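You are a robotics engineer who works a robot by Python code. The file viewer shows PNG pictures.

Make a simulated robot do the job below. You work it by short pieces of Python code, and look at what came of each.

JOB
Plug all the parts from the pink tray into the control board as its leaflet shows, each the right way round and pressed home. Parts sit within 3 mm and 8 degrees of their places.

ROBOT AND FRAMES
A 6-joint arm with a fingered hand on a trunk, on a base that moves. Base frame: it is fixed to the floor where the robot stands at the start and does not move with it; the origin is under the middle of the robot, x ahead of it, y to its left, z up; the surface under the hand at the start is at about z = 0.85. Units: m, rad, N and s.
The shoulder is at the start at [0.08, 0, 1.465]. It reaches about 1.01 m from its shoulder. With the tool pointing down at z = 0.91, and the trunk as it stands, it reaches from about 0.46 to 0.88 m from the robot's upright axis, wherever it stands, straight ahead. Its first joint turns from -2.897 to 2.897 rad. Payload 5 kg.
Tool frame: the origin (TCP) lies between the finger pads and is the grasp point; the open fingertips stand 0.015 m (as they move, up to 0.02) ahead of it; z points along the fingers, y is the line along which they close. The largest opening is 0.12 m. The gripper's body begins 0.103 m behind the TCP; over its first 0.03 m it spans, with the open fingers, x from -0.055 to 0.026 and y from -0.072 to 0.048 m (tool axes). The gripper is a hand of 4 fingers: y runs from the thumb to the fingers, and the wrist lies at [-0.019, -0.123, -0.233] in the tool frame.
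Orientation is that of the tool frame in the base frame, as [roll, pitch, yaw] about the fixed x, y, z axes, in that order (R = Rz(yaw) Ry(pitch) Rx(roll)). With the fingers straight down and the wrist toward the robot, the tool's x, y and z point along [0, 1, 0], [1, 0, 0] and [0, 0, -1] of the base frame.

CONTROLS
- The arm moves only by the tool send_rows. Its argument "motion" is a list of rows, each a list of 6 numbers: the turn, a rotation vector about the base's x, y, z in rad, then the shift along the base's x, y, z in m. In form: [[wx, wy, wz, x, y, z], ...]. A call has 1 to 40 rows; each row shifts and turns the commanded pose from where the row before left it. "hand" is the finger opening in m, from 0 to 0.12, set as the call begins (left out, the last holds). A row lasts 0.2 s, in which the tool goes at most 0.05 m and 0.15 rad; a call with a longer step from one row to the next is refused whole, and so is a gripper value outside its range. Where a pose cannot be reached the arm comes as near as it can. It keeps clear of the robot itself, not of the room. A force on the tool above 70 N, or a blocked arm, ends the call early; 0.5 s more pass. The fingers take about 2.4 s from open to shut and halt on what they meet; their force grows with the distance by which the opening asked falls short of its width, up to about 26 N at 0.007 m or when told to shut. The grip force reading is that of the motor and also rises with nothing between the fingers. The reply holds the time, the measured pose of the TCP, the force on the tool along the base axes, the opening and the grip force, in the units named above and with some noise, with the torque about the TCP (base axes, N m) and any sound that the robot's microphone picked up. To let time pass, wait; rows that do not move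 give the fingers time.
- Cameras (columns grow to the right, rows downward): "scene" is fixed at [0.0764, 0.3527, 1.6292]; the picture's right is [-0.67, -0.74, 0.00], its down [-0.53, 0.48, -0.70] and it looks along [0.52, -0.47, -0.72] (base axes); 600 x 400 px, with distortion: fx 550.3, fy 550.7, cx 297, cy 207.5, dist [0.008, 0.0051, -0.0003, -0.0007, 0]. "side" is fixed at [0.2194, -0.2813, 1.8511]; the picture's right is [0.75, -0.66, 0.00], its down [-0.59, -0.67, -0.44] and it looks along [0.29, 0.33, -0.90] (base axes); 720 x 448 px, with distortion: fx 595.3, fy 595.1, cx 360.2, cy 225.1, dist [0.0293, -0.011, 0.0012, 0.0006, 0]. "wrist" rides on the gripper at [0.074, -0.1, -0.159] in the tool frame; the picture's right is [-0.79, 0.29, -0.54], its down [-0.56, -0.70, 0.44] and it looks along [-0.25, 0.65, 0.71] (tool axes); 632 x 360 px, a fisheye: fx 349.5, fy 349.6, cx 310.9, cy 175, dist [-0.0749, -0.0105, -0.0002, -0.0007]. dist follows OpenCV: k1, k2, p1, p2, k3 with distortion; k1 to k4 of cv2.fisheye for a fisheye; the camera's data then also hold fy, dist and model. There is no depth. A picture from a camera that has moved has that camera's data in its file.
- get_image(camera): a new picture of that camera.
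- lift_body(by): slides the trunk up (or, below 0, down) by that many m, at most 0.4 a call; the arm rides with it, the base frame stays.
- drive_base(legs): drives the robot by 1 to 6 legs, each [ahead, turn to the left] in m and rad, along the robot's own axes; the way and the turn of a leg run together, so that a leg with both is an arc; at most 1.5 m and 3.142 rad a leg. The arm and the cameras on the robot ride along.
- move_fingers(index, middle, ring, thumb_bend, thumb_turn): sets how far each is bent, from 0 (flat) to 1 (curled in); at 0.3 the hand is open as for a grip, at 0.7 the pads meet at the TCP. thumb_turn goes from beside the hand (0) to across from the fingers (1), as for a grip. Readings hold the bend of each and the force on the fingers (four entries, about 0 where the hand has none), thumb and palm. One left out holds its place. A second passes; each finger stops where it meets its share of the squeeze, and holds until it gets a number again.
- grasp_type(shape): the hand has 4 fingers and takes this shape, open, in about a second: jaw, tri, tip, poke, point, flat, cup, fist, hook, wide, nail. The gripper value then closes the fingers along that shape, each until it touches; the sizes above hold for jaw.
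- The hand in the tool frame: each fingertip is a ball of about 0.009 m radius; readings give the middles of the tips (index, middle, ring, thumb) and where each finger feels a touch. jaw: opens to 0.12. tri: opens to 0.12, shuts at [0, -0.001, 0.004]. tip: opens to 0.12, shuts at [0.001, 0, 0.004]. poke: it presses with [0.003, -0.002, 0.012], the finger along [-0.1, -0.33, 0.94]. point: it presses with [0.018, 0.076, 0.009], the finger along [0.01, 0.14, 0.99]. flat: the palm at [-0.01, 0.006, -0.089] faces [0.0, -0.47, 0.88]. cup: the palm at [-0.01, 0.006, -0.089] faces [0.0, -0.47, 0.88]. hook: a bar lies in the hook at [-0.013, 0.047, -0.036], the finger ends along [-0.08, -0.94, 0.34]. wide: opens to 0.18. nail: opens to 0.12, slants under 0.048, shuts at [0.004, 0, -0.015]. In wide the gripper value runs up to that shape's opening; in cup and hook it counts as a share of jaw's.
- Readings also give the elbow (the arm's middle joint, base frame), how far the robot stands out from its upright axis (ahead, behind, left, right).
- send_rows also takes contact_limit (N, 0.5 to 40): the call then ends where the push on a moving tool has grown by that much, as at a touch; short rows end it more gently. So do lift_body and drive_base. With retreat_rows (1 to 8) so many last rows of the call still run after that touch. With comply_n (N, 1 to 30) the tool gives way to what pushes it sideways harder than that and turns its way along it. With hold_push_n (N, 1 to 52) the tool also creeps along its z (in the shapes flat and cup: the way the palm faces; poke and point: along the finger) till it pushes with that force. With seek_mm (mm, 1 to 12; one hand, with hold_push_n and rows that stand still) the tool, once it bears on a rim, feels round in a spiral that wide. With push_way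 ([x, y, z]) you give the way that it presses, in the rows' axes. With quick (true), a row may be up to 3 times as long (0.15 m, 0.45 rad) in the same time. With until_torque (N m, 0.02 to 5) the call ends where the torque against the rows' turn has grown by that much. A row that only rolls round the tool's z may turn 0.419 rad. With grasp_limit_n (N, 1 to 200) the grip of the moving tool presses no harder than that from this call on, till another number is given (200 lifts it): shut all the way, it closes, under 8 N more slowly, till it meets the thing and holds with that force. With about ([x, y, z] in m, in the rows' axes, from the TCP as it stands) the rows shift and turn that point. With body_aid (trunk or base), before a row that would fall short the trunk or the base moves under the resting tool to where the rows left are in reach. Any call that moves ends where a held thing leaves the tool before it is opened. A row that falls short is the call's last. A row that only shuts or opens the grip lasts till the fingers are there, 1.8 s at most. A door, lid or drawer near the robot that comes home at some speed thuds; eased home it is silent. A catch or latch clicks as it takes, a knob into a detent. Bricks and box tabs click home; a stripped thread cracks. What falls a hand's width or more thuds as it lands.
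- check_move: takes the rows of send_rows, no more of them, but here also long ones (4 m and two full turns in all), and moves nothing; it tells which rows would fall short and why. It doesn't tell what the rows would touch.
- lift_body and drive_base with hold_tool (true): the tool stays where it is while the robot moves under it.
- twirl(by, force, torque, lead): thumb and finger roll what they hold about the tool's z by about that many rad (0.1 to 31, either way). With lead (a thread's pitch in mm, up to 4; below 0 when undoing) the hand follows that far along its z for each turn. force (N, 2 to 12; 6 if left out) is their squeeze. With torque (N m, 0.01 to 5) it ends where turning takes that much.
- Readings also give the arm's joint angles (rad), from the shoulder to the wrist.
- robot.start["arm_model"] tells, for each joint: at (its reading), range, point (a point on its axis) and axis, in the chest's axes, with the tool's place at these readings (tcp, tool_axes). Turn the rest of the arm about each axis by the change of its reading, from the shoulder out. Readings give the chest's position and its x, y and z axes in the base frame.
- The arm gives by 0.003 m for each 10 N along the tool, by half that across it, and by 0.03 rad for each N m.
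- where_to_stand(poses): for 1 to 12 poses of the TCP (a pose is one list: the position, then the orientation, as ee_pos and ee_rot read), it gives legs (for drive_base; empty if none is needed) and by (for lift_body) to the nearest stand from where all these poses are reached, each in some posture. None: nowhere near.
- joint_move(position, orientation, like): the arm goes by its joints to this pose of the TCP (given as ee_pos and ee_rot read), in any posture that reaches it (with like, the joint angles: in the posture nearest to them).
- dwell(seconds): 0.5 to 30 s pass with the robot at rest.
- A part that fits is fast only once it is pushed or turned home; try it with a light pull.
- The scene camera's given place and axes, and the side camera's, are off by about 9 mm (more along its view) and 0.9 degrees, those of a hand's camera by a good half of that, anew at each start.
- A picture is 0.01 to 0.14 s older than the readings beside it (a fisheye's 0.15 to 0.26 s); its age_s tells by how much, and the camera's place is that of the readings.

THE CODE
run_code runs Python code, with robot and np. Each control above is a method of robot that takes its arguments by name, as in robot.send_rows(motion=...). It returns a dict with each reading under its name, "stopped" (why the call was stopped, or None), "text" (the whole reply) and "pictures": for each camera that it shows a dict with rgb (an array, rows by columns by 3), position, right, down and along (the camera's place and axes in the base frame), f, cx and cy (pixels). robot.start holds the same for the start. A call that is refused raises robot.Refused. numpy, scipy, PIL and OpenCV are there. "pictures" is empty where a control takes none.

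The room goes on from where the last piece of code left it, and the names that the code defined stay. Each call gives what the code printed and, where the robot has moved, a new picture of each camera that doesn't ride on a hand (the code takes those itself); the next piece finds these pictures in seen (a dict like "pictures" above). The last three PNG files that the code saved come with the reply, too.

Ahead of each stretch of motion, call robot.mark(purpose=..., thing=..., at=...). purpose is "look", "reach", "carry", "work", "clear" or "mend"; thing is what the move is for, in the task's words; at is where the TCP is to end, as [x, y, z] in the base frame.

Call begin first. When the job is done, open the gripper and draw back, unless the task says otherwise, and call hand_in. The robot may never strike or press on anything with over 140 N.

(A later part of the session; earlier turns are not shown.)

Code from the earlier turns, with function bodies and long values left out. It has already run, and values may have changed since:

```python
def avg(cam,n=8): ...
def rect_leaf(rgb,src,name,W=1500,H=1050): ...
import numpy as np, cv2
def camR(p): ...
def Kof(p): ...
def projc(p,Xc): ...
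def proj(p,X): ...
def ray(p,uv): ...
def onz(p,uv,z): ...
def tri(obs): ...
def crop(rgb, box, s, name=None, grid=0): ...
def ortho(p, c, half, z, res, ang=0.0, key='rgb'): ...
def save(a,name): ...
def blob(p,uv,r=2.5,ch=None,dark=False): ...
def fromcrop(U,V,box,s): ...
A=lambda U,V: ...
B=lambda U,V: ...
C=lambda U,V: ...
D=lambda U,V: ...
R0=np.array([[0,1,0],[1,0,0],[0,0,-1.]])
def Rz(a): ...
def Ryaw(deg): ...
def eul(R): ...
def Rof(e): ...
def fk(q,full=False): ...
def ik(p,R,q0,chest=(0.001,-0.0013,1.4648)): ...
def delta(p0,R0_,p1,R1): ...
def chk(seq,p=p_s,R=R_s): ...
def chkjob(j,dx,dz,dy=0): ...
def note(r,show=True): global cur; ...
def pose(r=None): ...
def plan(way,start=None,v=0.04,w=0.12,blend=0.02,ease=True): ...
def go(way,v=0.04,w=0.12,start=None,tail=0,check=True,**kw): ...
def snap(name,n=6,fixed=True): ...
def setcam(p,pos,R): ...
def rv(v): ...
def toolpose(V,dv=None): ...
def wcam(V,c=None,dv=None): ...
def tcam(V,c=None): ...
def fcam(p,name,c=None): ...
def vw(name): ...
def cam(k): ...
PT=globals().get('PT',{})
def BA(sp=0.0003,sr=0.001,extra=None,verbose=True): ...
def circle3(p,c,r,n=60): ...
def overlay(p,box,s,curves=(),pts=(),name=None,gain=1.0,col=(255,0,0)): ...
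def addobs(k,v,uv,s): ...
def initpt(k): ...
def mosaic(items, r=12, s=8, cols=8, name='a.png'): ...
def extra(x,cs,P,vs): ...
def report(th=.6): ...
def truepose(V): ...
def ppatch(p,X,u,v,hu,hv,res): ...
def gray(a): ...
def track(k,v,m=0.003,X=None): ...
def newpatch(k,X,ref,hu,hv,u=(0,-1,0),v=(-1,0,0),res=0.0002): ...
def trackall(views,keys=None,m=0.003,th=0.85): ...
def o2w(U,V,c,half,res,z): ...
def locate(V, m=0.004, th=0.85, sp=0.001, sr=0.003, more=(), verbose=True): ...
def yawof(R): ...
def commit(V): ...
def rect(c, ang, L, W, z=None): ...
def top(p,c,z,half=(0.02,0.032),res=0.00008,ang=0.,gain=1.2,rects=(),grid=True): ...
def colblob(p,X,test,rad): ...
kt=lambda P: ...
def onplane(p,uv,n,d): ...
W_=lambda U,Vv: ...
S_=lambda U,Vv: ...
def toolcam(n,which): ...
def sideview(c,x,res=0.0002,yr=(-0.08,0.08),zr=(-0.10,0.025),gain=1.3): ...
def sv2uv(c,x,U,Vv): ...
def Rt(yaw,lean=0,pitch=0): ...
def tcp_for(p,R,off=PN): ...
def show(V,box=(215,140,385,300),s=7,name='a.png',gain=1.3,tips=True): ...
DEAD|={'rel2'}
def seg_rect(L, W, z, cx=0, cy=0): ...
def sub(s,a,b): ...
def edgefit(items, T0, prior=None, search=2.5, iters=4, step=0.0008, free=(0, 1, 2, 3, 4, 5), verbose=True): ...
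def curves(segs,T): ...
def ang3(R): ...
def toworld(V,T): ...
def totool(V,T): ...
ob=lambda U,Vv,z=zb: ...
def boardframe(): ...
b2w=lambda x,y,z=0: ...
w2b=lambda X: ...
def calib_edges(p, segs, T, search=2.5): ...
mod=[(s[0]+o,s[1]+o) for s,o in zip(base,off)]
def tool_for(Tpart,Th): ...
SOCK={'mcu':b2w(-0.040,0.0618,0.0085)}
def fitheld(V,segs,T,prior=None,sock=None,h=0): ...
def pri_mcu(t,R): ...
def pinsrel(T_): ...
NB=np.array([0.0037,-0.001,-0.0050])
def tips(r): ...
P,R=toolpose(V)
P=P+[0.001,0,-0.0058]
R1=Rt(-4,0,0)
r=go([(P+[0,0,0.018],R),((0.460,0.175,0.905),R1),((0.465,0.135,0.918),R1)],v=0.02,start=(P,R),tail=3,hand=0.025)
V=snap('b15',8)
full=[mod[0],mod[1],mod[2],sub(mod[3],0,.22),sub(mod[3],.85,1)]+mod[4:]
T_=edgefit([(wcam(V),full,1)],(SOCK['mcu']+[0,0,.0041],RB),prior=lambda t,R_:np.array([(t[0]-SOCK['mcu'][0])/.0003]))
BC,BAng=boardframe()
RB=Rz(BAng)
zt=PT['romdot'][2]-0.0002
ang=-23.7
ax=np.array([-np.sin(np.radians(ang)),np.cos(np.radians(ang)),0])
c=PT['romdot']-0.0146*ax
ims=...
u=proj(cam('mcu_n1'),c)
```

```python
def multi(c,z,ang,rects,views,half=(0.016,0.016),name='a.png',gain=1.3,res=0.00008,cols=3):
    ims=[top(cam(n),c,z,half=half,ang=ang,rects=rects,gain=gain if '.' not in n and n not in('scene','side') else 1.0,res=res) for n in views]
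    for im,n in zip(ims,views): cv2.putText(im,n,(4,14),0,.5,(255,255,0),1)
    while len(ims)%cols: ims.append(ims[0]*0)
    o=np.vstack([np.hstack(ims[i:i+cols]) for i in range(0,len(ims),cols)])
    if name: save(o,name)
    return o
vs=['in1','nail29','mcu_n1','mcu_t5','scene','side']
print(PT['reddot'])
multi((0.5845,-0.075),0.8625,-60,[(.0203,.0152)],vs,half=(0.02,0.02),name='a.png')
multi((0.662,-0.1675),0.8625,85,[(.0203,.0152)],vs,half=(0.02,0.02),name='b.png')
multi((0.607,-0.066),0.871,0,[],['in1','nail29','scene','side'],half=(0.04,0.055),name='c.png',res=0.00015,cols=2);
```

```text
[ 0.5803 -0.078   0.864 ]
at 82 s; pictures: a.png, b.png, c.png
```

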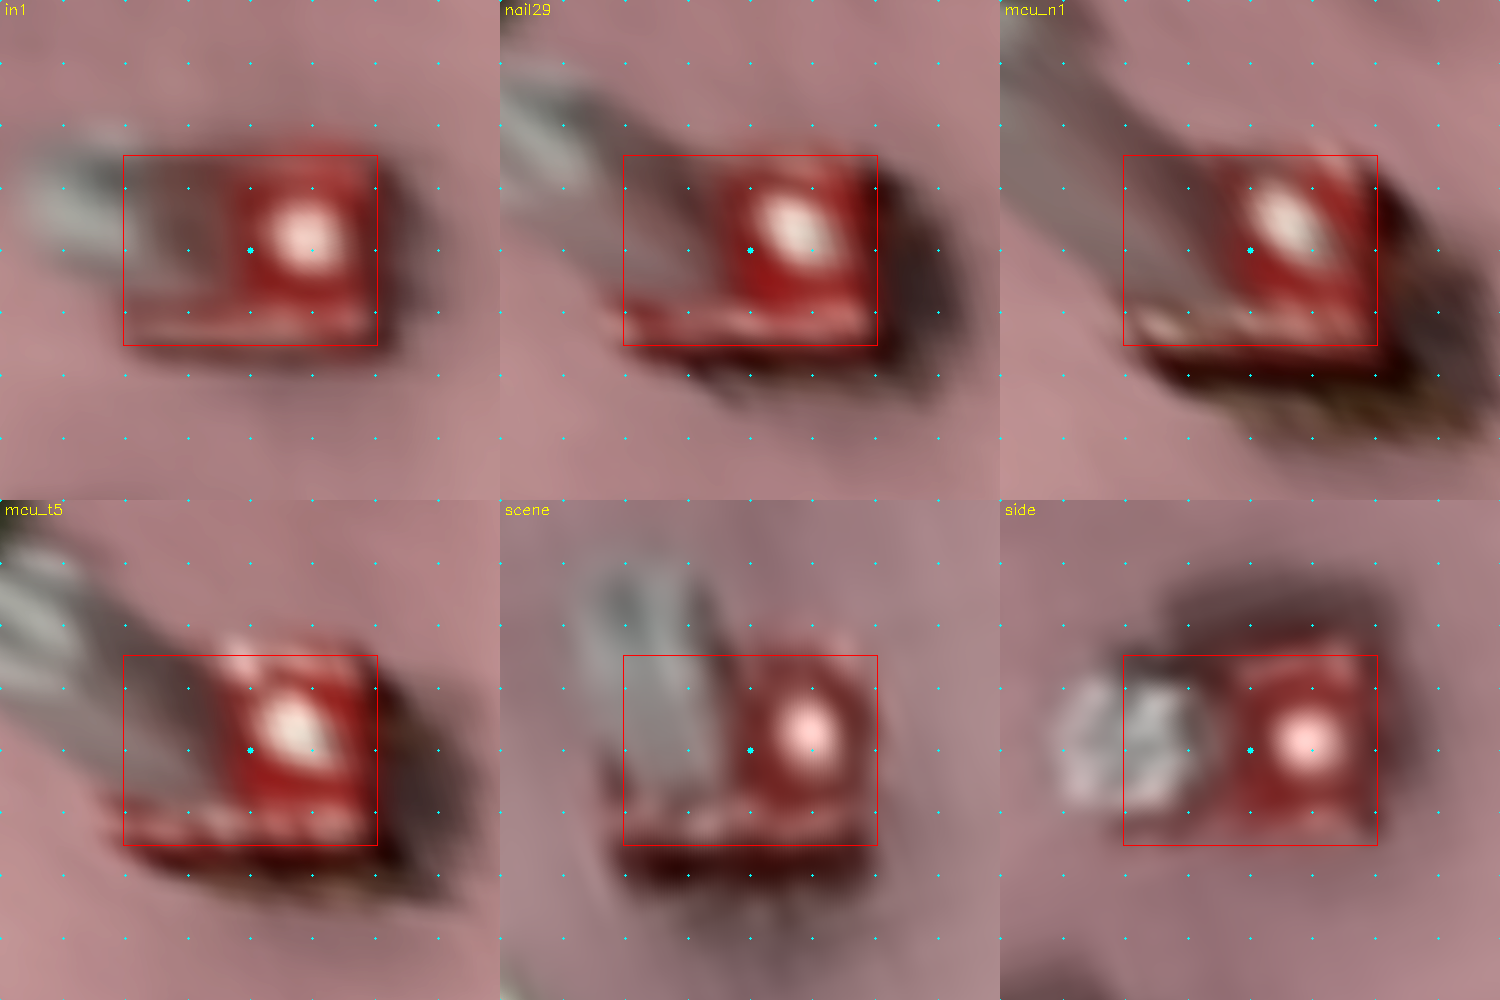

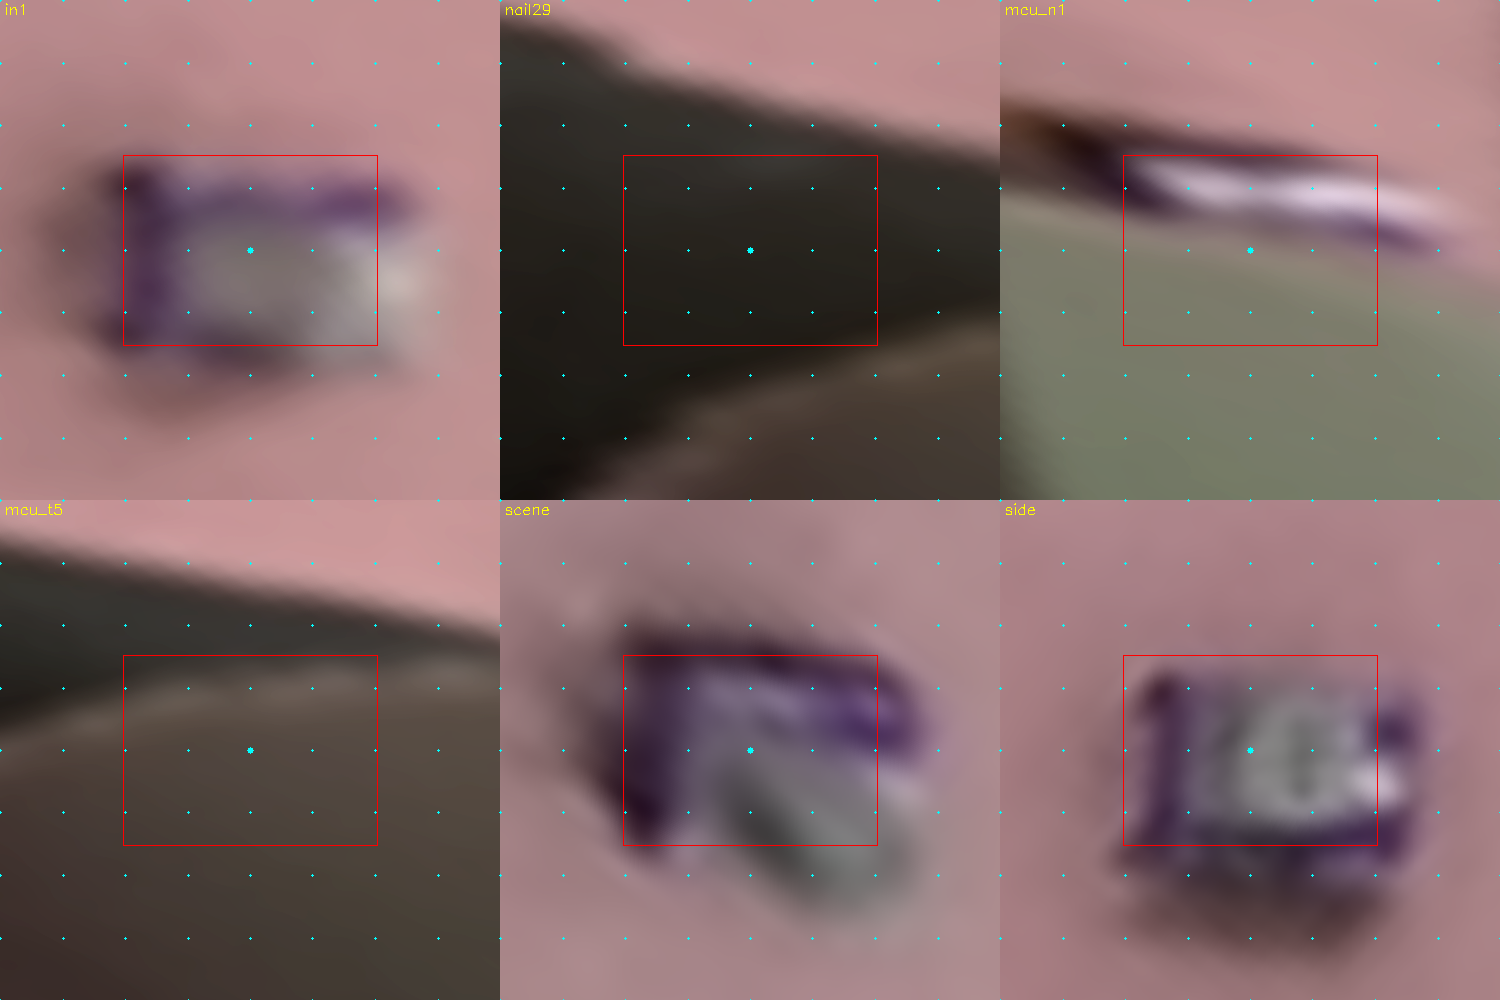

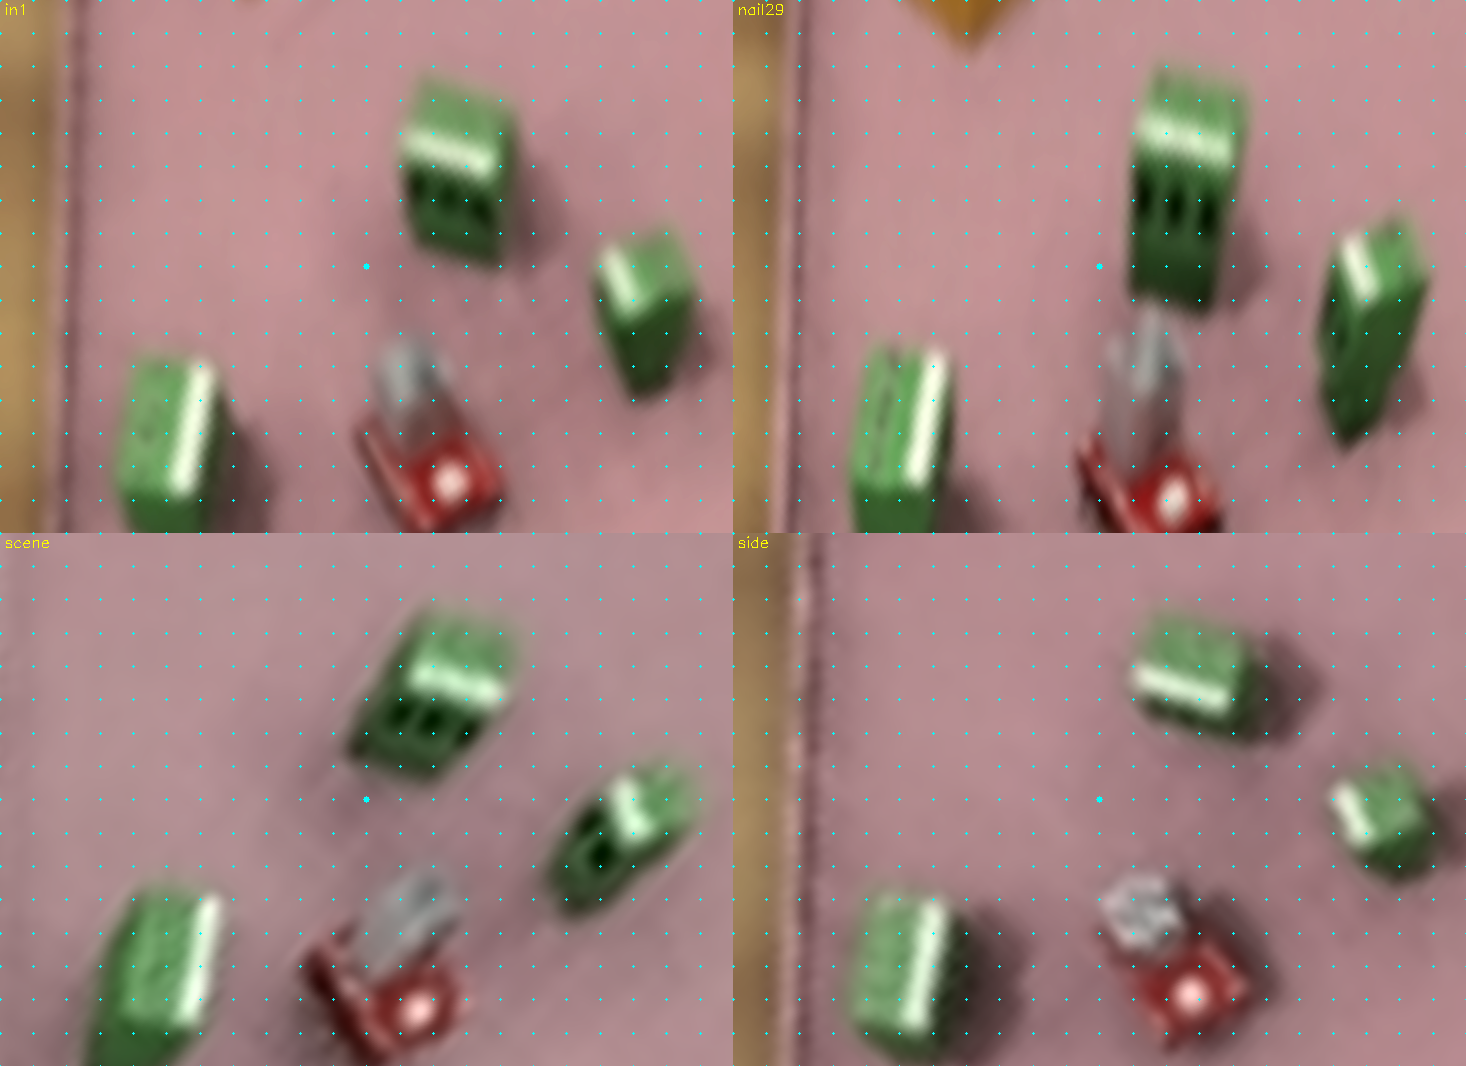

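```python
lib8=r'''
def hand_caps(shape,w):
    h=w/2+.009; A=np.array
    if shape=='nail':
        ch={'index':[(A([.004,h,-.0143]),.009),(A([.003,h+.018,-.020]),.0098),(A([.003,h+.043,-.034]),.0105),(A([.008,.058,-.08]),.011)],
            'thumb':[(A([.0036,-h,-.0165]),.0098),(A([.004,-h-.027,-.023]),.0115),(A([.003,-.045,-.052]),.015),(A([0,-.02,-.09]),.019)],
            'inail':[(A([.0075,h-.005,-.0065]),.0012),(A([0,h-.005,-.0065]),.0012)],'tnail':[(A([.0075,-h+.005,-.007]),.0012),(A([0,-h+.005,-.007]),.0012)]}
    else:
        ch={'index':[(A([.001,h,.0047]),.009),(A([.001,h+.010,-.012]),.0098),(A([.003,h+.026,-.035]),.0105),(A([.008,.058,-.08]),.011)],
            'thumb':[(A([0,-h,.0035]),.0098),(A([0,-h-.010,-.020]),.0115),(A([0,-h-.016,-.05]),.015),(A([0,-.02,-.09]),.019)],
            'inail':[(A([.005,h+.003,.016]),.0012),(A([-.003,h+.003,.016]),.0012)],'tnail':[(A([.004,-h-.003,.0145]),.0012),(A([-.004,-h-.003,.0145]),.0012)]}
    ch['middle']=[(A([-.013,.044,-.030]),.009),(A([-.012,.008,-.031]),.009),(A([-.011,-.004,-.055]),.009)]
    ch['ring']=[(A([-.034,.04,-.041]),.009),(A([-.033,.004,-.042]),.009)]
    ch['cam']=[(A([.074,-.1,-.159]),.02),(A([.03,-.11,-.2]),.02)]
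    pts=[];rad=[];nm=[]
    for k,c in ch.items():
        for (a,ra),(b,rb) in zip(c[:-1],c[1:]):
            for t in np.linspace(0,1,9): pts.append(a+(b-a)*t); rad.append(ra+(rb-ra)*t); nm.append(k)
    return np.array(pts),np.array(rad),nm
def clear(P,R,shape,w,skip=(),n=4,pr=True):
    pts,rad,nm=hand_caps(shape,w); X=pts@R.T+P; out=[]
    for k,(x,y,ang,L,W,zt,*f) in BOX.items():
        if any(k.startswith(s) for s in skip): continue
        Q=(X-[x,y,0])@Rz(np.radians(ang))
        if f: d=np.c_[np.hypot(Q[:,0],Q[:,1])-L/2,Q[:,2]-zt]
        else: d=np.c_[np.abs(Q[:,0])-W/2,np.abs(Q[:,1])-L/2,Q[:,2]-zt]
        dist=np.linalg.norm(np.clip(d,0,None),axis=1)+np.minimum(d.max(1),0)-rad; i=dist.argmin(); out.append((round(dist[i]*1000,1),k,nm[i]))
    out.sort()
    if pr: print(out[:n])
    return out[0][0]
def bbox(x,y,L,W,h,*f): p=b2w(x,y); return (p[0],p[1],np.degrees(BAng),L,W,BC[2]+h)+f
def axis(ang): a=np.radians(ang); return np.array([-np.sin(a),np.cos(a),0])
def across(ang): a=np.radians(ang); return np.array([np.cos(a),np.sin(a),0])
'''
open('lib8.py','w').write(lib8); exec(lib8)
FLOOR=0.8525
BOX={'floor':(0.567,-0.116,-1.5,.2,.3,FLOOR),'rimN':(0.4182,-0.111,-1.5,.2,.002,.8552),'rimL':(0.57,-0.0155,-1.5,.002,.3,.8552),'rimF':(0.715,-0.12,-1.5,.2,.002,.8552),'rimR':(0.564,-0.2165,-1.5,.002,.3,.8552),
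'knob':(0.4858,-0.1022,0,.02,.02,.8672,'c'),'relA':(0.486,-0.161,-6,.028,.0125,.8838),'relB':(0.4466,-0.0628,-67,.028,.0125,.8838),'rom':(0.5376,-0.1093,-23.8,.0356,.015,.8612),
'red':(0.5845,-0.0748,-60,.0203,.0152,.8625),'red_hs':(0.5888,-0.0723,-60,.009,.009,.875),'pur':(0.664,-0.1688,85,.0203,.0152,.8625),'pur_hs':(0.659,-0.1684,85,.009,.009,.875),
't4':(0.582,-0.036,-97,.0205,.012,.872),'t3':(0.6265,-0.0795,164,.0154,.012,.872),'t2':(0.605,-0.107,119,.0103,.012,.872),'fuse':(0.457,-0.177,-1,.032,.0065,.859),'cover':(0.688,-0.055,46,.042,.015,.868),
'board':bbox(0,0,.19,.12,0),'s_mcu':bbox(-.04,.0618,.0432,.018,.0126),'s_usb':bbox(-.04,.08,.009,.008,.0156),'s_rom':bbox(-.04,0,.037,.019,.005),'s_fuseL':bbox(-.04,-.046,.007,.011,.014),'s_fuseR':bbox(-.04,-.074,.007,.011,.014),
's_X':bbox(.003,.070,.0215,.0165,.0085),'s_Y':bbox(.003,.032,.0215,.0165,.0085),'s_capX':bbox(.020,.070,.005,.005,.007,'c'),'s_capY':bbox(.020,.032,.005,.005,.007,'c'),'s_K1':bbox(.003,-.015,.029,.015,.008),'s_K2':bbox(.003,-.06,.029,.015,.008),
's_t2':bbox(.044,.070,.0135,.012,.01),'s_t3':bbox(.044,.035,.0185,.012,.01),'s_t4':bbox(.044,-.008,.0235,.012,.01),'s_pot':bbox(.042,-.065,.012,.012,.006),'s_shaft':bbox(.042,-.065,.006,.006,.018,'c')}
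NE=np.array([0.0037,-0.001,-0.0062])   # between the nails' edges
romc=np.array([0.5376,-0.1093,0.8612])
for yaw,pit,off in [(-23.8,0,0),(-23.8,3,0.001),(-27,2,0.001),(-28,3,0)]:
    R=Rt(yaw,0,pit); P=romc+[0,0,-0.0028]+off*axis(-23.8)-R@NE; print(yaw,pit,off,end=' '); clear(P,R,'nail',0.02,skip=['rom'])
for pit in (0,3):
    R=Rt(0.5,0,pit); P=b2w(-.04,0,.005+.0045-.002)-R@NE; clear(P,R,'nail',0.008,skip=['s_rom'])
```

```text
-23.8 0 0 [(np.float64(-1.7), 'knob', 'thumb'), (np.float64(5.0), 'floor', 'inail'), (np.float64(15.0), 't2', 'index'), (np.float64(26.4), 'relA', 'ring')]
-23.8 3 0.001 [(np.float64(0.9), 'knob', 'thumb'), (np.float64(3.9), 'floor', 'index'), (np.float64(12.7), 't2', 'index'), (np.float64(27.9), 'red', 'index')]
-27 2 0.001 [(np.float64(1.7), 'knob', 'thumb'), (np.float64(4.3), 'floor', 'index'), (np.float64(16.1), 't2', 'index'), (np.float64(26.0), 'relA', 'ring')]
-28 3 0 [(np.float64(2.2), 'knob', 'thumb'), (np.float64(3.9), 'floor', 'index'), (np.float64(17.7), 't2', 'index'), (np.float64(25.4), 'relA', 'ring')]
[(np.float64(4.0), 's_K1', 'index'), (np.float64(6.6), 'board', 'inail'), (np.float64(15.8), 's_Y', 'index'), (np.float64(20.9), 's_fuseL', 'ring')]
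[(np.float64(2.1), 's_K1', 'index'), (np.float64(5.9), 'board', 'index'), (np.float64(14.9), 's_Y', 'index'), (np.float64(19.2), 's_t4', 'index')]
at 82 s; pictures: none, as the robot has not moved
```

```python
def pathclear(way,start,shape,w,skip=(),v=0.01):
    P,R=start; worst=(1e9,)
    for row in plan(way,start,v,0.05,ease=False):
        P=P+row[3:]; R=rv(row[:3])@R; d=clear(P,R,shape,w,skip,pr=False)
        if d<worst[0]: worst=(d,P.copy(),R.copy())
    print('path: least room at',worst[1],end=' '); clear(worst[1],worst[2],shape,w,skip,n=2); return worst[0]
def addboard(): pass
robot.mark(purpose='reach',thing='ROM chip',at=[0.537,-0.112,0.852])
DEAD|={'CTRL','USB'}-{'CTRL','USB'}
Rg=Rt(-27,0,2); Pg=romc+[0,0,-0.0028]+0.0005*axis(-23.8)-Rg@NE
way=[((0.52,-0.07,0.905),Rt(-22,0,2)),(Pg+[-0.001,0.004,0.03],Rg),(Pg+[0,0,0.012],Rg)]
st=toolpose(V); pathclear(way,st,'nail',0.022)
r=go(way,v=0.035,start=st,hand=0.021,tail=3); tips(r)
V=snap('rom1',8); locate(V); P,R=toolpose(V); print('aim error',(P-Pg)*1000)
show(V,box=(225,160,385,300),s=8);
```

```text
path: least room at [ 0.5368 -0.1125  0.8642] [(np.float64(11.0), 'rom', 'inail'), (np.float64(11.4), 'knob', 'thumb')]
t 84.9 stop None pos [0.5401, -0.1138, 0.866] rot [-3.102, 0.001, 1.099] F [0.0, 0.7, 0.4] M [-0.02, -0.03, -0.03] open 0.021 grip 0.0 ff [0.1, 0.0, 0.1, 0.0, 0.1, 0.0]
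   tips [0.0034, 0.0209, -0.0137] [0.0026, -0.0214, -0.017] touch None mean [0.15, -0.11, -0.07] heard None
rom1 marks 2 / 2 rms 0.05 pos [ 0.538  -0.1138  0.8649] yaw -26.87 | vis-ee [-2.1 -0.  -1.1] [1.  1.4 2.9] | vis-cam [2.  1.8 0.5 0.7 0.3 0.7]
aim error [ 1.2208 -1.3416 12.707 ]
at 85 s; pictures: scene, side, a.png
```

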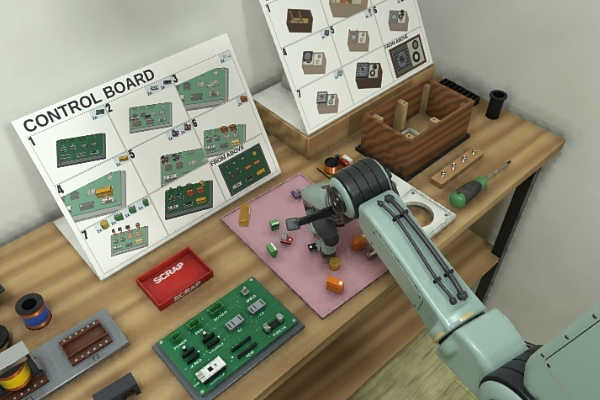

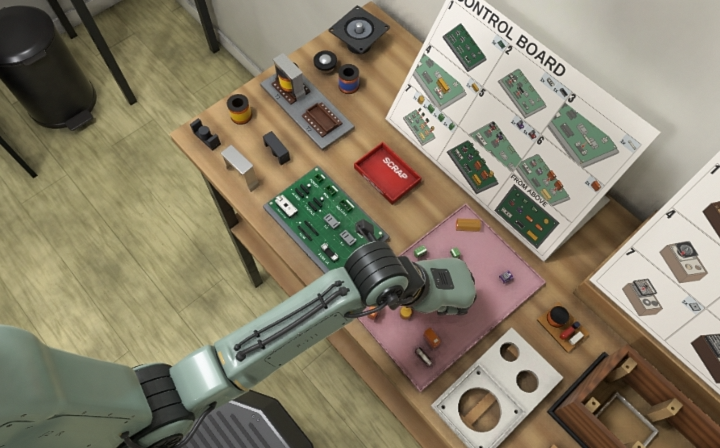

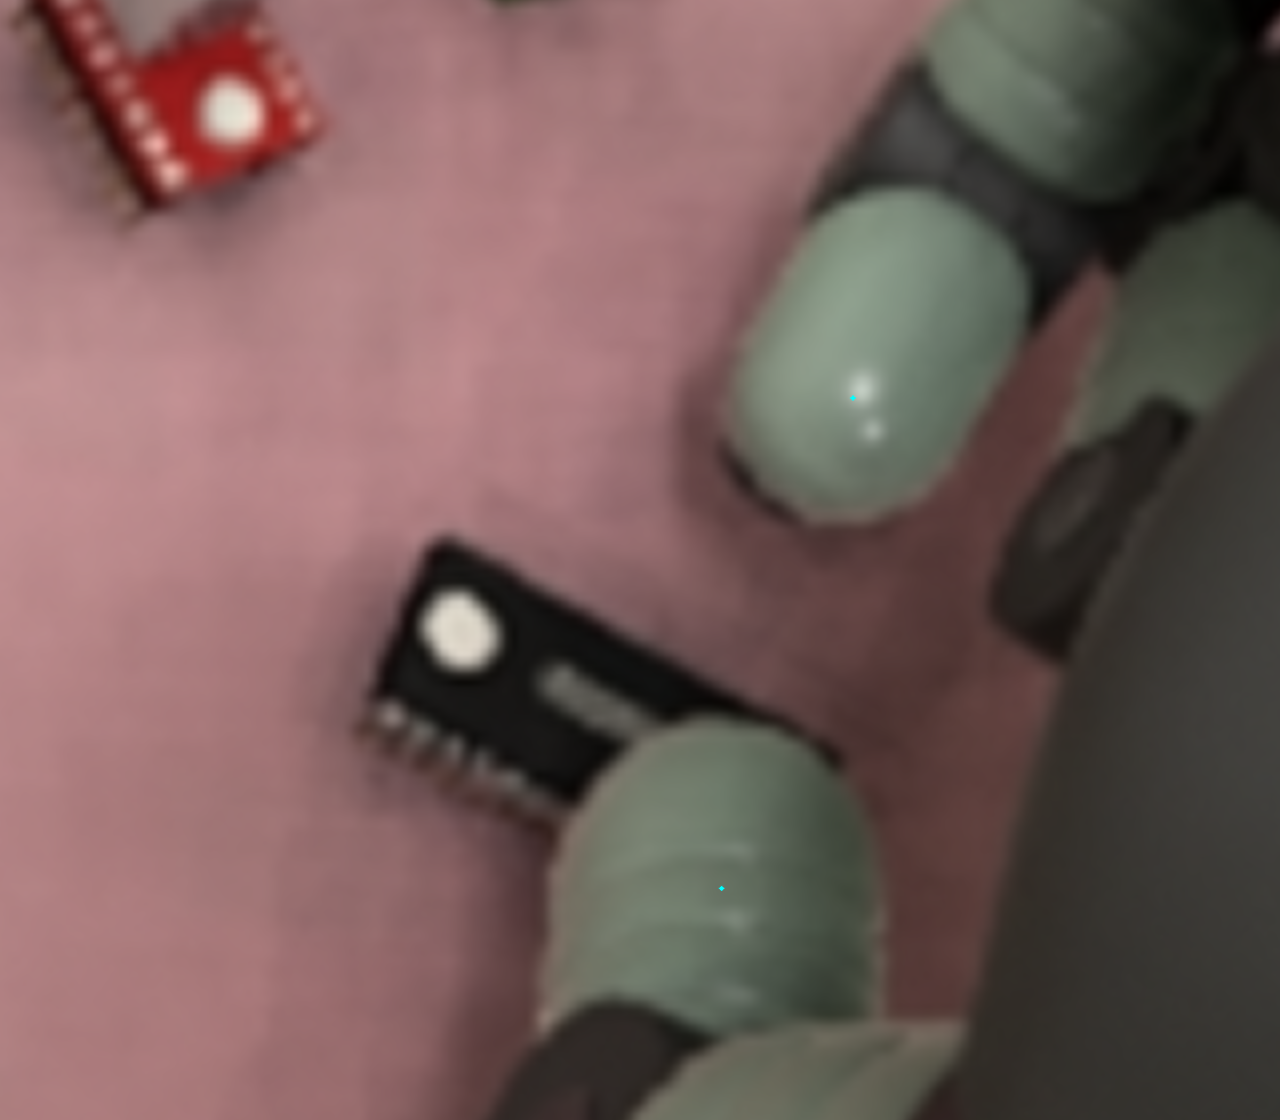

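```python
src=open('lib6.py').read().replace("DV[n]=np.r_[Rot.from_matrix(Re@R0_.T).as_rotvec()+EEB[:3],Pe-P0+EEB[3:]]; d0=DV[n].copy()","DV[n]=np.zeros(6); d0=DV[n].copy()").replace("sp=.001,sr=.003","sp=.0007,sr=.002").replace("o=np.ascontiguousarray(np.clip(ortho(p,c,half,z,res,np.radians(ang),'f32')*gain","o=np.ascontiguousarray(np.clip(ortho(p,c,half,z,res,np.radians(ang),'f32')*float(gain)")
open('lib6.py','w').write(src); exec(src)
locate(V); st=toolpose(V)
r=go([(Pg+[0,0,0.005],Rg),(Pg,Rg)],v=0.004,start=st,tail=2,contact_limit=3); tips(r)
V=snap('rom2',8); locate(V); P,R=toolpose(V); print('aim error',(P-Pg)*1000)
show(V,box=(245,180,365,280),s=9,name='a.png');
if not r['stopped'] and np.abs(P-Pg).max()<0.0013:
    r=note(robot.send_rows(motion=[[0]*6]*3,hand=0.0,grasp_limit_n=6)); tips(r)
    V=snap('rom3',8); locate(V); show(V,box=(245,180,365,280),s=9,name='b.png');
```

```text
rom1 marks 2 / 2 rms 0.04 pos [ 0.538  -0.1138  0.8648] yaw -26.90 | vis-ee [-2.1 -0.  -1.2] [-0.8 -0.5  2.3] | vis-cam [ 0.2 -0.1 -0.1  0.7  0.4  0.6]
t 86.8 stop stopped in row 7: the force on the tool changed by as much as was asked; the commanded pose now lies on the row's line, as far along as the tool got pos [0.5391, -0.111, 0.8547] rot [-3.101, 0.003, 1.099] F [-0.2, 0.8, 1.2] M [0.01, 0.04, -0.02] open 0.021 grip 0.0 ff [0.0, 0.0, 0.0, 0.1, 1.4, 0.0]
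clock: 86.8
ee_pos: [0.5391, -0.111, 0.8547]
ee_rot: [-3.101, 0.003, 1.099]
contact_force: [-0.2, 0.8, 1.2]
mean force: [0.58, -0.44, 2.85]
moment: [0.01, 0.04, -0.02]
opening: 0.021
grip_force: 0.0
shape: nail
bend: [0.72, 0.93, 0.95, 0.48, 1.0]
finger forces: [0.0, 0.0, 0.0, 0.1, 1.4, 0.0]
fingertips: [[0.0034, 0.0209, -0.0137], [-0.0116, -0.0035, -0.0561], [-0.0327, -0.0086, -0.0652], [0.003, -0.0209, -0.0161]]
touch: [-, -, -, [-0.0064, -0.0473, -0.0141]]
joint angles: [0.192, 0.056, 0.0, 1.721, -0.171, -1.194, 0.295]
elbow: [0.0951, -0.0103, 1.0596]
joints allow a turn about the tool's z of: [2.618, -2.967]
trunk travel left (down, up): [-0.744, 0.096]
robot x, y, heading: [-0.0457, -0.001, -0.002]
stands out: [0.655, 0.296, 0.338, 0.338]
chest position: [-0.0469, -0.0003, 1.4646]
chest axes: [[1.0, 0.0001, 0.0001], [-0.0001, 1.0, -0.0001], [-0.0001, 0.0001, 1.0]]
stopped in row 7: the force on the tool changed by as much as was asked; the commanded pose now lies on the row's line, as far along as the tool got
   tips [0.0034, 0.0209, -0.0137] [0.003, -0.0209, -0.0161] touch [None, None, None, [-0.0064, -0.0473, -0.0141]] mean [0.58, -0.44, 2.85] heard None
rom2 marks 2 / 2 rms 0.09 pos [ 0.5365 -0.1106  0.8527] yaw -26.93 | vis-ee [-2.6  0.4 -2. ] [ 0.1 -2.1  1.9] | vis-cam [ 0.1  0.3 -0.6  0.2  0.9 -1. ]
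aim error [-0.3426  1.909   0.566 ]
at 87 s; pictures: scene, side, a.png
```

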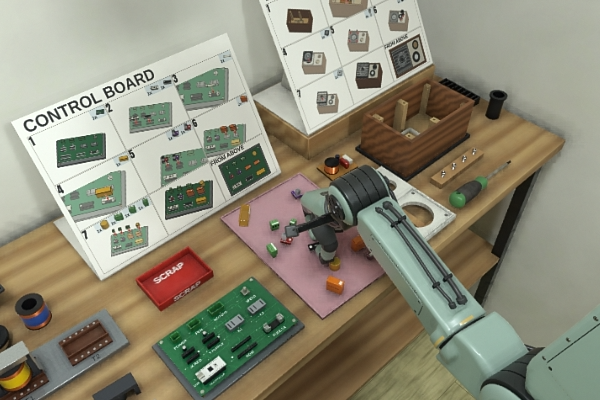

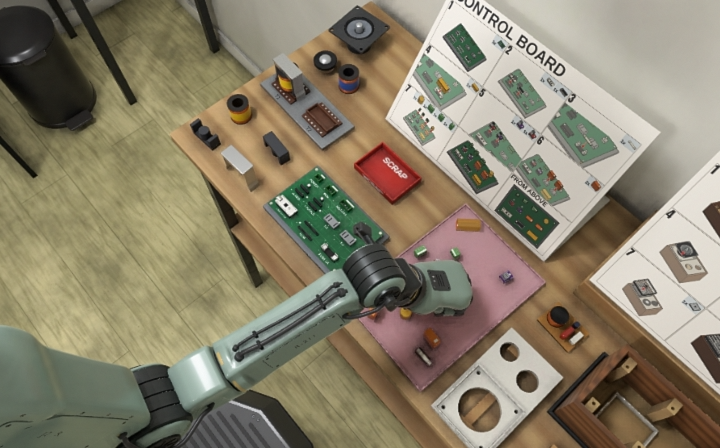

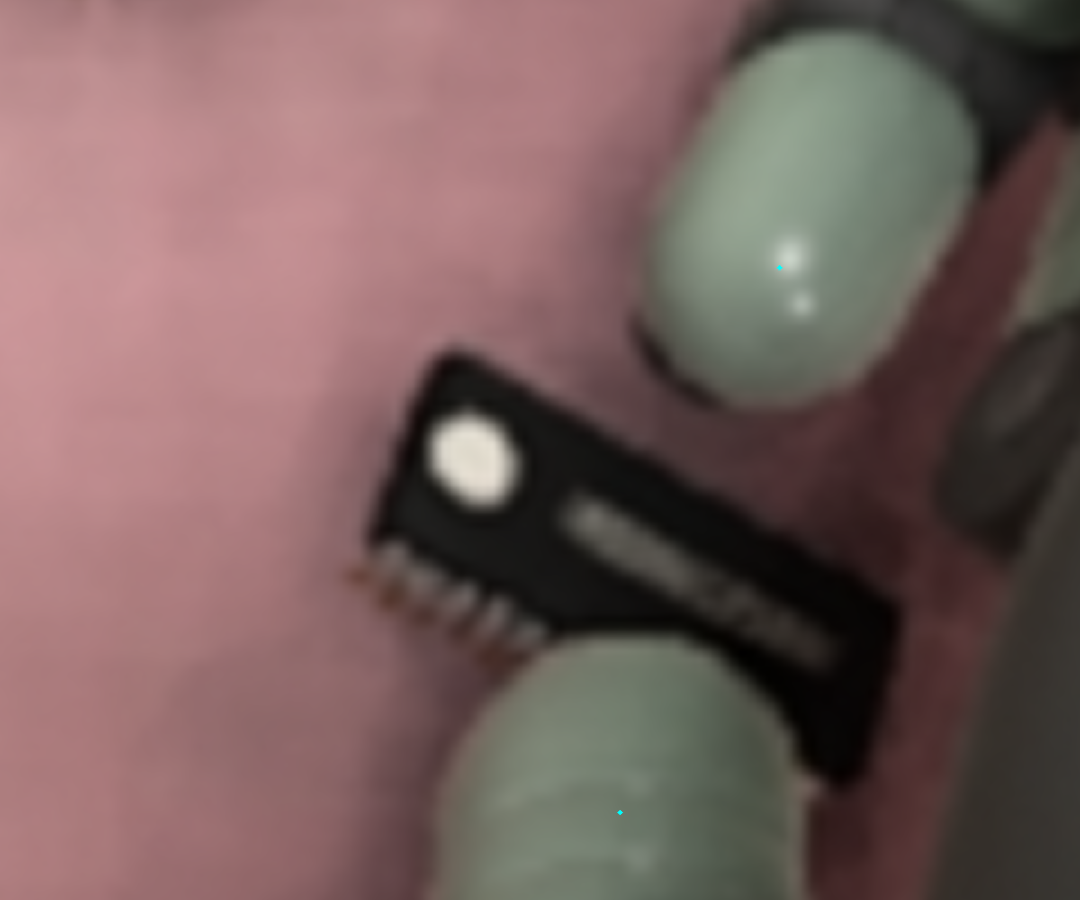

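```python
src=open('lib8.py').read().replace("(A([.004,-h-.027,-.023]),.0115)","(A([.003,-h-.027,-.0225]),.013)").replace("out.append((round(dist[i]*1000,1),k,nm[i]))","out.append((round(float(dist[i])*1000,1),k,nm[i]))")
open('lib8.py','w').write(src); exec(src)
R2=Rt(-27,0,3.5); P2=P+R@NE+0.001*across(-27)+[0,0,-0.0002]-R2@NE
r=go([(P2,R2)],v=0.001,w=0.015,start=(P,R),tail=1); tips(r)
r=note(robot.send_rows(motion=[[0]*6]*3,hand=0.0,grasp_limit_n=6)); tips(r)
V=snap('rom3',8); locate(V); show(V,box=(245,180,365,280),s=9,name='b.png');
```

```text
t 87.7 stop None pos [0.5395, -0.1114, 0.8548] rot [-3.087, -0.002, 1.099] F [-0.1, 0.4, -0.1] M [0.0, 0.01, -0.01] open 0.021 grip 0.0 ff [0.0, 0.1, 0.0, 0.0, 0.0, 0.0]
   tips [0.0034, 0.0209, -0.0137] [0.0016, -0.0194, -0.0153] touch None mean None heard None
t 89.4 stop None pos [0.5394, -0.1113, 0.8547] rot [-3.087, -0.002, 1.099] F [-0.8, 0.8, 1.1] M [0.03, -0.04, -0.01] open 0.0088 grip 6.2 ff [5.2, 0.0, 0.0, 0.1, 5.1, 0.0]
   tips [0.0048, 0.0114, -0.0144] [0.0029, -0.0173, -0.0161] touch [[-0.0001, 0.0044, -0.0062], None, None, [-0.002, -0.0105, -0.007]] mean [-0.02, 0.2, 0.05] heard None
rom3 marks 2 / 2 rms 0.07 pos [ 0.5365 -0.1109  0.8529] yaw -26.94 | vis-ee [-2.9  0.4 -1.8] [0.3 2.  1.5] | vis-cam [ 0.2  0.3 -0.7  0.   0.3 -0.4]
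at 89 s; pictures: scene, side, b.png
```

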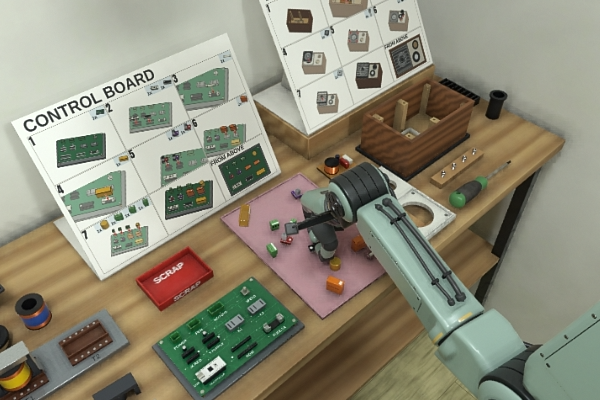

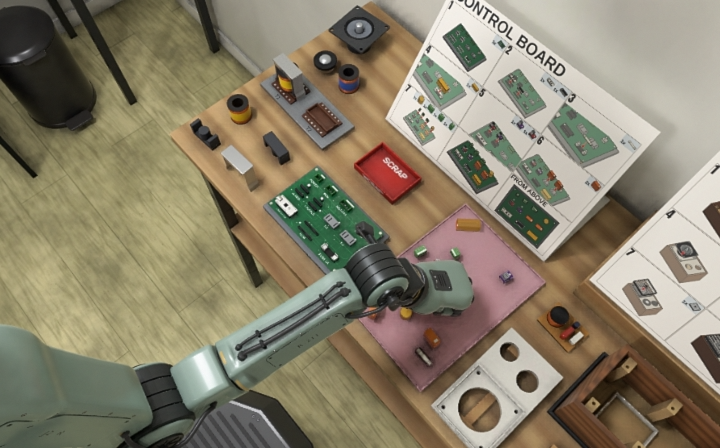

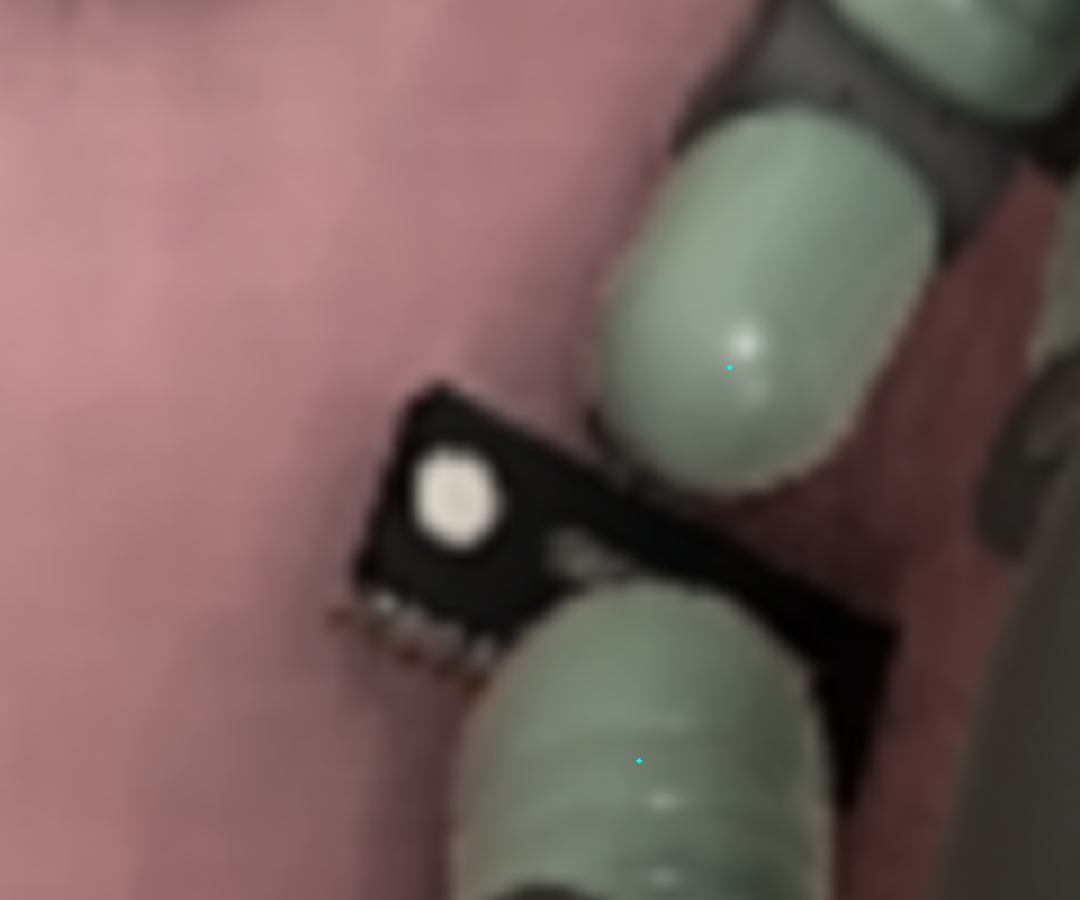

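```python
t_=seg_rect(.0356,.013,0)
def circ_segs(c,r,n=8): 
    a=np.linspace(0,2*np.pi,n+1); K=np.array(c)+np.c_[r*np.cos(a),r*np.sin(a),0*a]; return [(K[i],K[i+1]) for i in range(n)]
dot=circ_segs([0,.0146,0.0001],.003)
Tr=(PT['romdot']-0.0146*axis(-23.8)-[0,0,.0001],Rz(np.radians(-23.8)))
base=[t_[0],t_[1],t_[3]]+dot
off=calib_edges(cam('rom2'),[sub(s,.1,.9) for s in base],Tr,search=2.5); print(np.round(np.array(off)*1000,1).tolist())
rommod=[(s[0]+o,s[1]+o) for s,o in zip(base,off)]
romsegs=[sub(rommod[0],0.02,.3),sub(rommod[0],.65,.98),sub(rommod[1],0.05,.9),sub(rommod[2],.05,.95)]+rommod[3:]
DEAD|={'romdot'}; locate(V)
u=blob(V['wrist'],np.array((457,497))/9+(245,180),7); X=onz(wcam(V),u,PT['romdot'][2]); print(X)
Tw=edgefit([(wcam(V),romsegs,1)],(X-0.0146*axis(-27)-[0,0,.0001],Rz(np.radians(-27))),free=(2,3,4),step=0.0005); print(Tw[0],ang3(Tw[1]))
Th=totool(V,Tw); Th0=Th; print(Th[0])
a=overlay(tcam(V),(265,205,365,285),7,curves(rommod,Th),gain=1.5)
robot.mark(purpose='carry',thing='ROM chip',at=[0.456,0.124,0.878])
r=note(robot.send_rows(motion=[[0,0,0,0,0,0.002],[0,0,0,0,0,0.004],[0,0,0,0,0,0.004],[0,0,0,0,0,0.002]]+[[0]*6]*3)); tips(r)
V=snap('rom4',8); locate(V)
b=overlay(tcam(V),(265,205,365,285),7,curves(rommod,Th),gain=1.5); save(np.hstack([a,b]),'a.png')
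```

```text
[[-0.1, 0.0, 0.0], [-0.0, -0.0, 0.0], [0.0, -0.7, 0.0], [-0.1, -0.1, 0.0], [-0.0, -0.0, 0.0], [-0.1, 0.1, 0.0], [0.1, -0.0, -0.0], [0.1, 0.0, -0.0], [0.0, 0.1, -0.0], [-0.0, 0.1, -0.0], [-0.1, 0.0, -0.0]]
rom3 marks 2 / 2 rms 0.07 pos [ 0.5365 -0.1109  0.8529] yaw -26.94 | vis-ee [-2.9  0.4 -1.8] [0.3 2.  1.5] | vis-cam [ 0.2  0.3 -0.7  0.   0.3 -0.4]
[ 0.5412 -0.095   0.8613]
edges 110 rms 0.23 sd(mrad,mm) [2.6 0.  0. ]
[ 0.5355 -0.1086  0.8612] [  0.    0.  -22.7]
[ 0.0016 -0.0024 -0.0082]
t 91.0 stop None pos [0.5389, -0.11, 0.8663] rot [-3.078, -0.002, 1.098] F [1.0, -0.5, -0.6] M [-0.02, 0.01, 0.03] open 0.0088 grip 6.2 ff [5.2, 0.0, 0.0, 0.1, 5.3, 0.0]
   tips [0.0048, 0.0114, -0.0144] [0.0029, -0.0173, -0.0161] touch [[0.0001, 0.0052, -0.0073], None, None, [-0.0019, -0.0104, -0.0067]] mean [-0.12, -0.15, -0.02] heard None
rom4 marks 2 / 2 rms 0.06 pos [ 0.5369 -0.1104  0.8652] yaw -26.89 | vis-ee [-2.  -0.4 -1.1] [ 0.5 -0.5  3.3] | vis-cam [ 0.   0.2 -0.1 -0.2  1.6 -0.5]
at 91 s; pictures: scene, side, a.png
```

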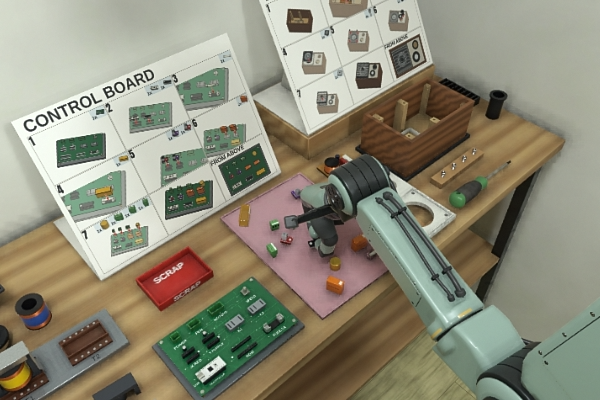

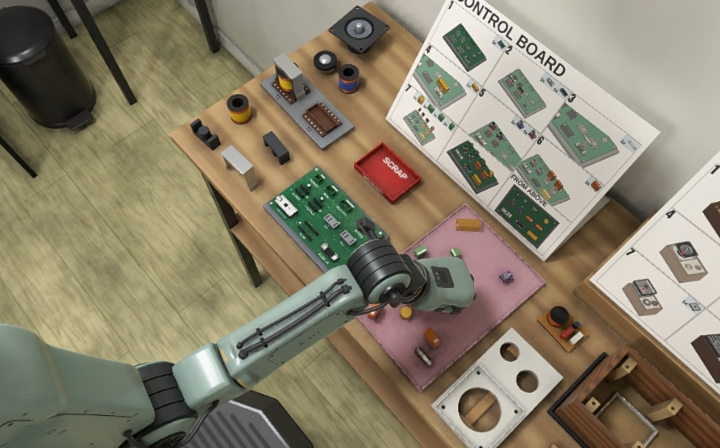

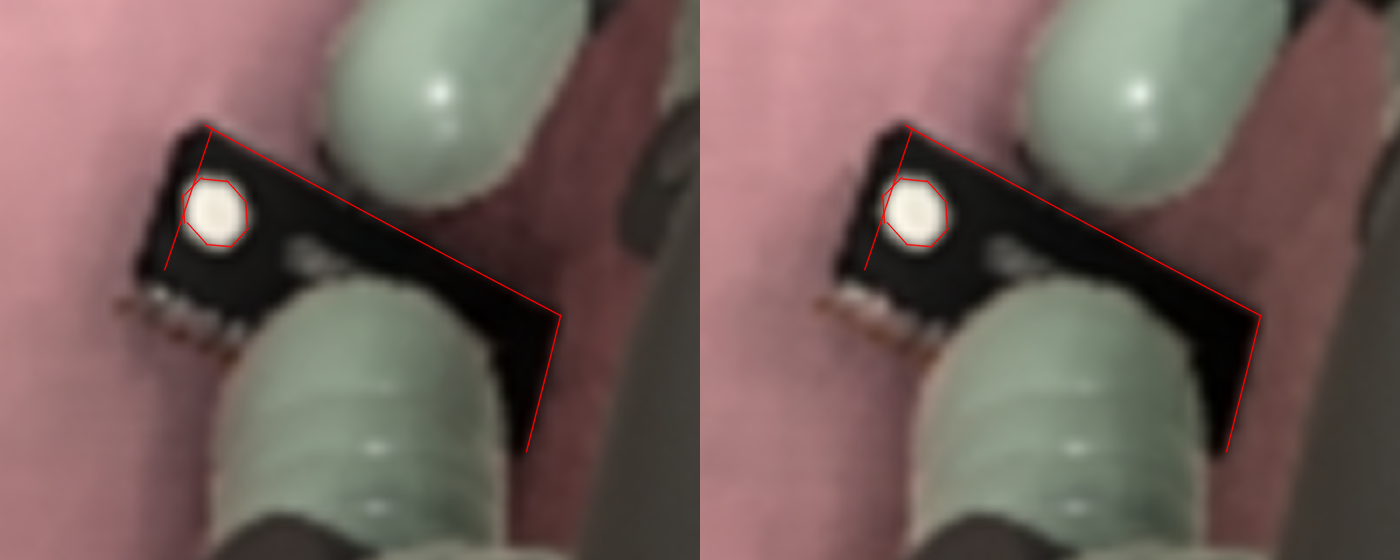

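```python
BOX.pop('rom')
SOCK['rom']=b2w(-0.040,-0.0002,0.005); HROM=0.8612-FLOOR
Pt,Rn=tool_for((SOCK['rom']+[0,0,HROM+0.004],RB),Th); print(Pt,ang3(Rn@R0.T))
P,R=toolpose(V)
way=[(P+[-0.003,0.005,0.028],R),((0.485,0.03,0.903),Rt(-10,0,3.5)),(Pt+[0,-0.008,0.018],Rn),(Pt+[0,0,0.008],Rn),(Pt,Rn)]
pathclear(way,(P,R),'nail',0.009,skip=['s_rom'])
r=go(way,v=0.022,w=0.06,start=(P,R),tail=3); tips(r)
V=snap('rom5',10); locate(V)
romsegs=[sub(rommod[0],0.02,.3),sub(rommod[0],.65,.98),sub(rommod[1],0.05,.9)]+rommod[3:]
u=blob(V['wrist'],proj(tcam(V),Th[0]+Th[1]@[0,.0146,.0001]),7); print('dot shift px',u-proj(tcam(V),Th[0]+Th[1]@[0,.0146,.0001]))
Tw=toworld(V,Th); print(ang3(Tw[1]),(Tw[0]+Tw[1]@[0,0,-HROM]-SOCK['rom'])*1000)
rh=[b2w(-.04-.00762,-.0002+y,.005) for y in (np.arange(14)-6.5)*.00254]
overlay(wcam(V),(255,200,365,295),11,curves(rommod[:2]+rommod[3:],Tw),rh,'a.png',gain=1.9);
```

```text
[0.4573 0.1236 0.8802] [ 0.1  3.2 -3.7]
path: least room at [0.4573 0.1236 0.8802] [(9.6, 's_K1', 'index'), (13.9, 'board', 'index')]
t 94.7 stop None pos [0.4586, 0.1217, 0.881] rot [-3.089, 0.002, 1.502] F [0.9, -0.8, -0.7] M [0.01, -0.03, -0.01] open 0.0088 grip 5.8 ff [5.1, 0.0, 0.0, 0.0, 5.2, 0.0]
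   tips [0.0048, 0.0114, -0.0144] [0.0029, -0.0173, -0.0161] touch [[-0.0003, 0.0064, -0.007], None, None, [-0.0024, -0.0104, -0.0073]] mean [0.13, 0.56, 0.01] heard None
rom5 marks 15 / 15 rms 0.22 pos [0.4572 0.1229 0.8791] yaw -3.83 | vis-ee [-1.4  1.2 -1.9] [-0.3 -0.3  2.1] | vis-cam [ 0.5 -1.  -0.5 -0.6  1.   0.1]
dot shift px [-0.4818 -0.0292]
[-0.2 -0.2  0.4] [-0.0219 -0.6835  2.9153]
at 95 s; pictures: scene, side, a.png
```

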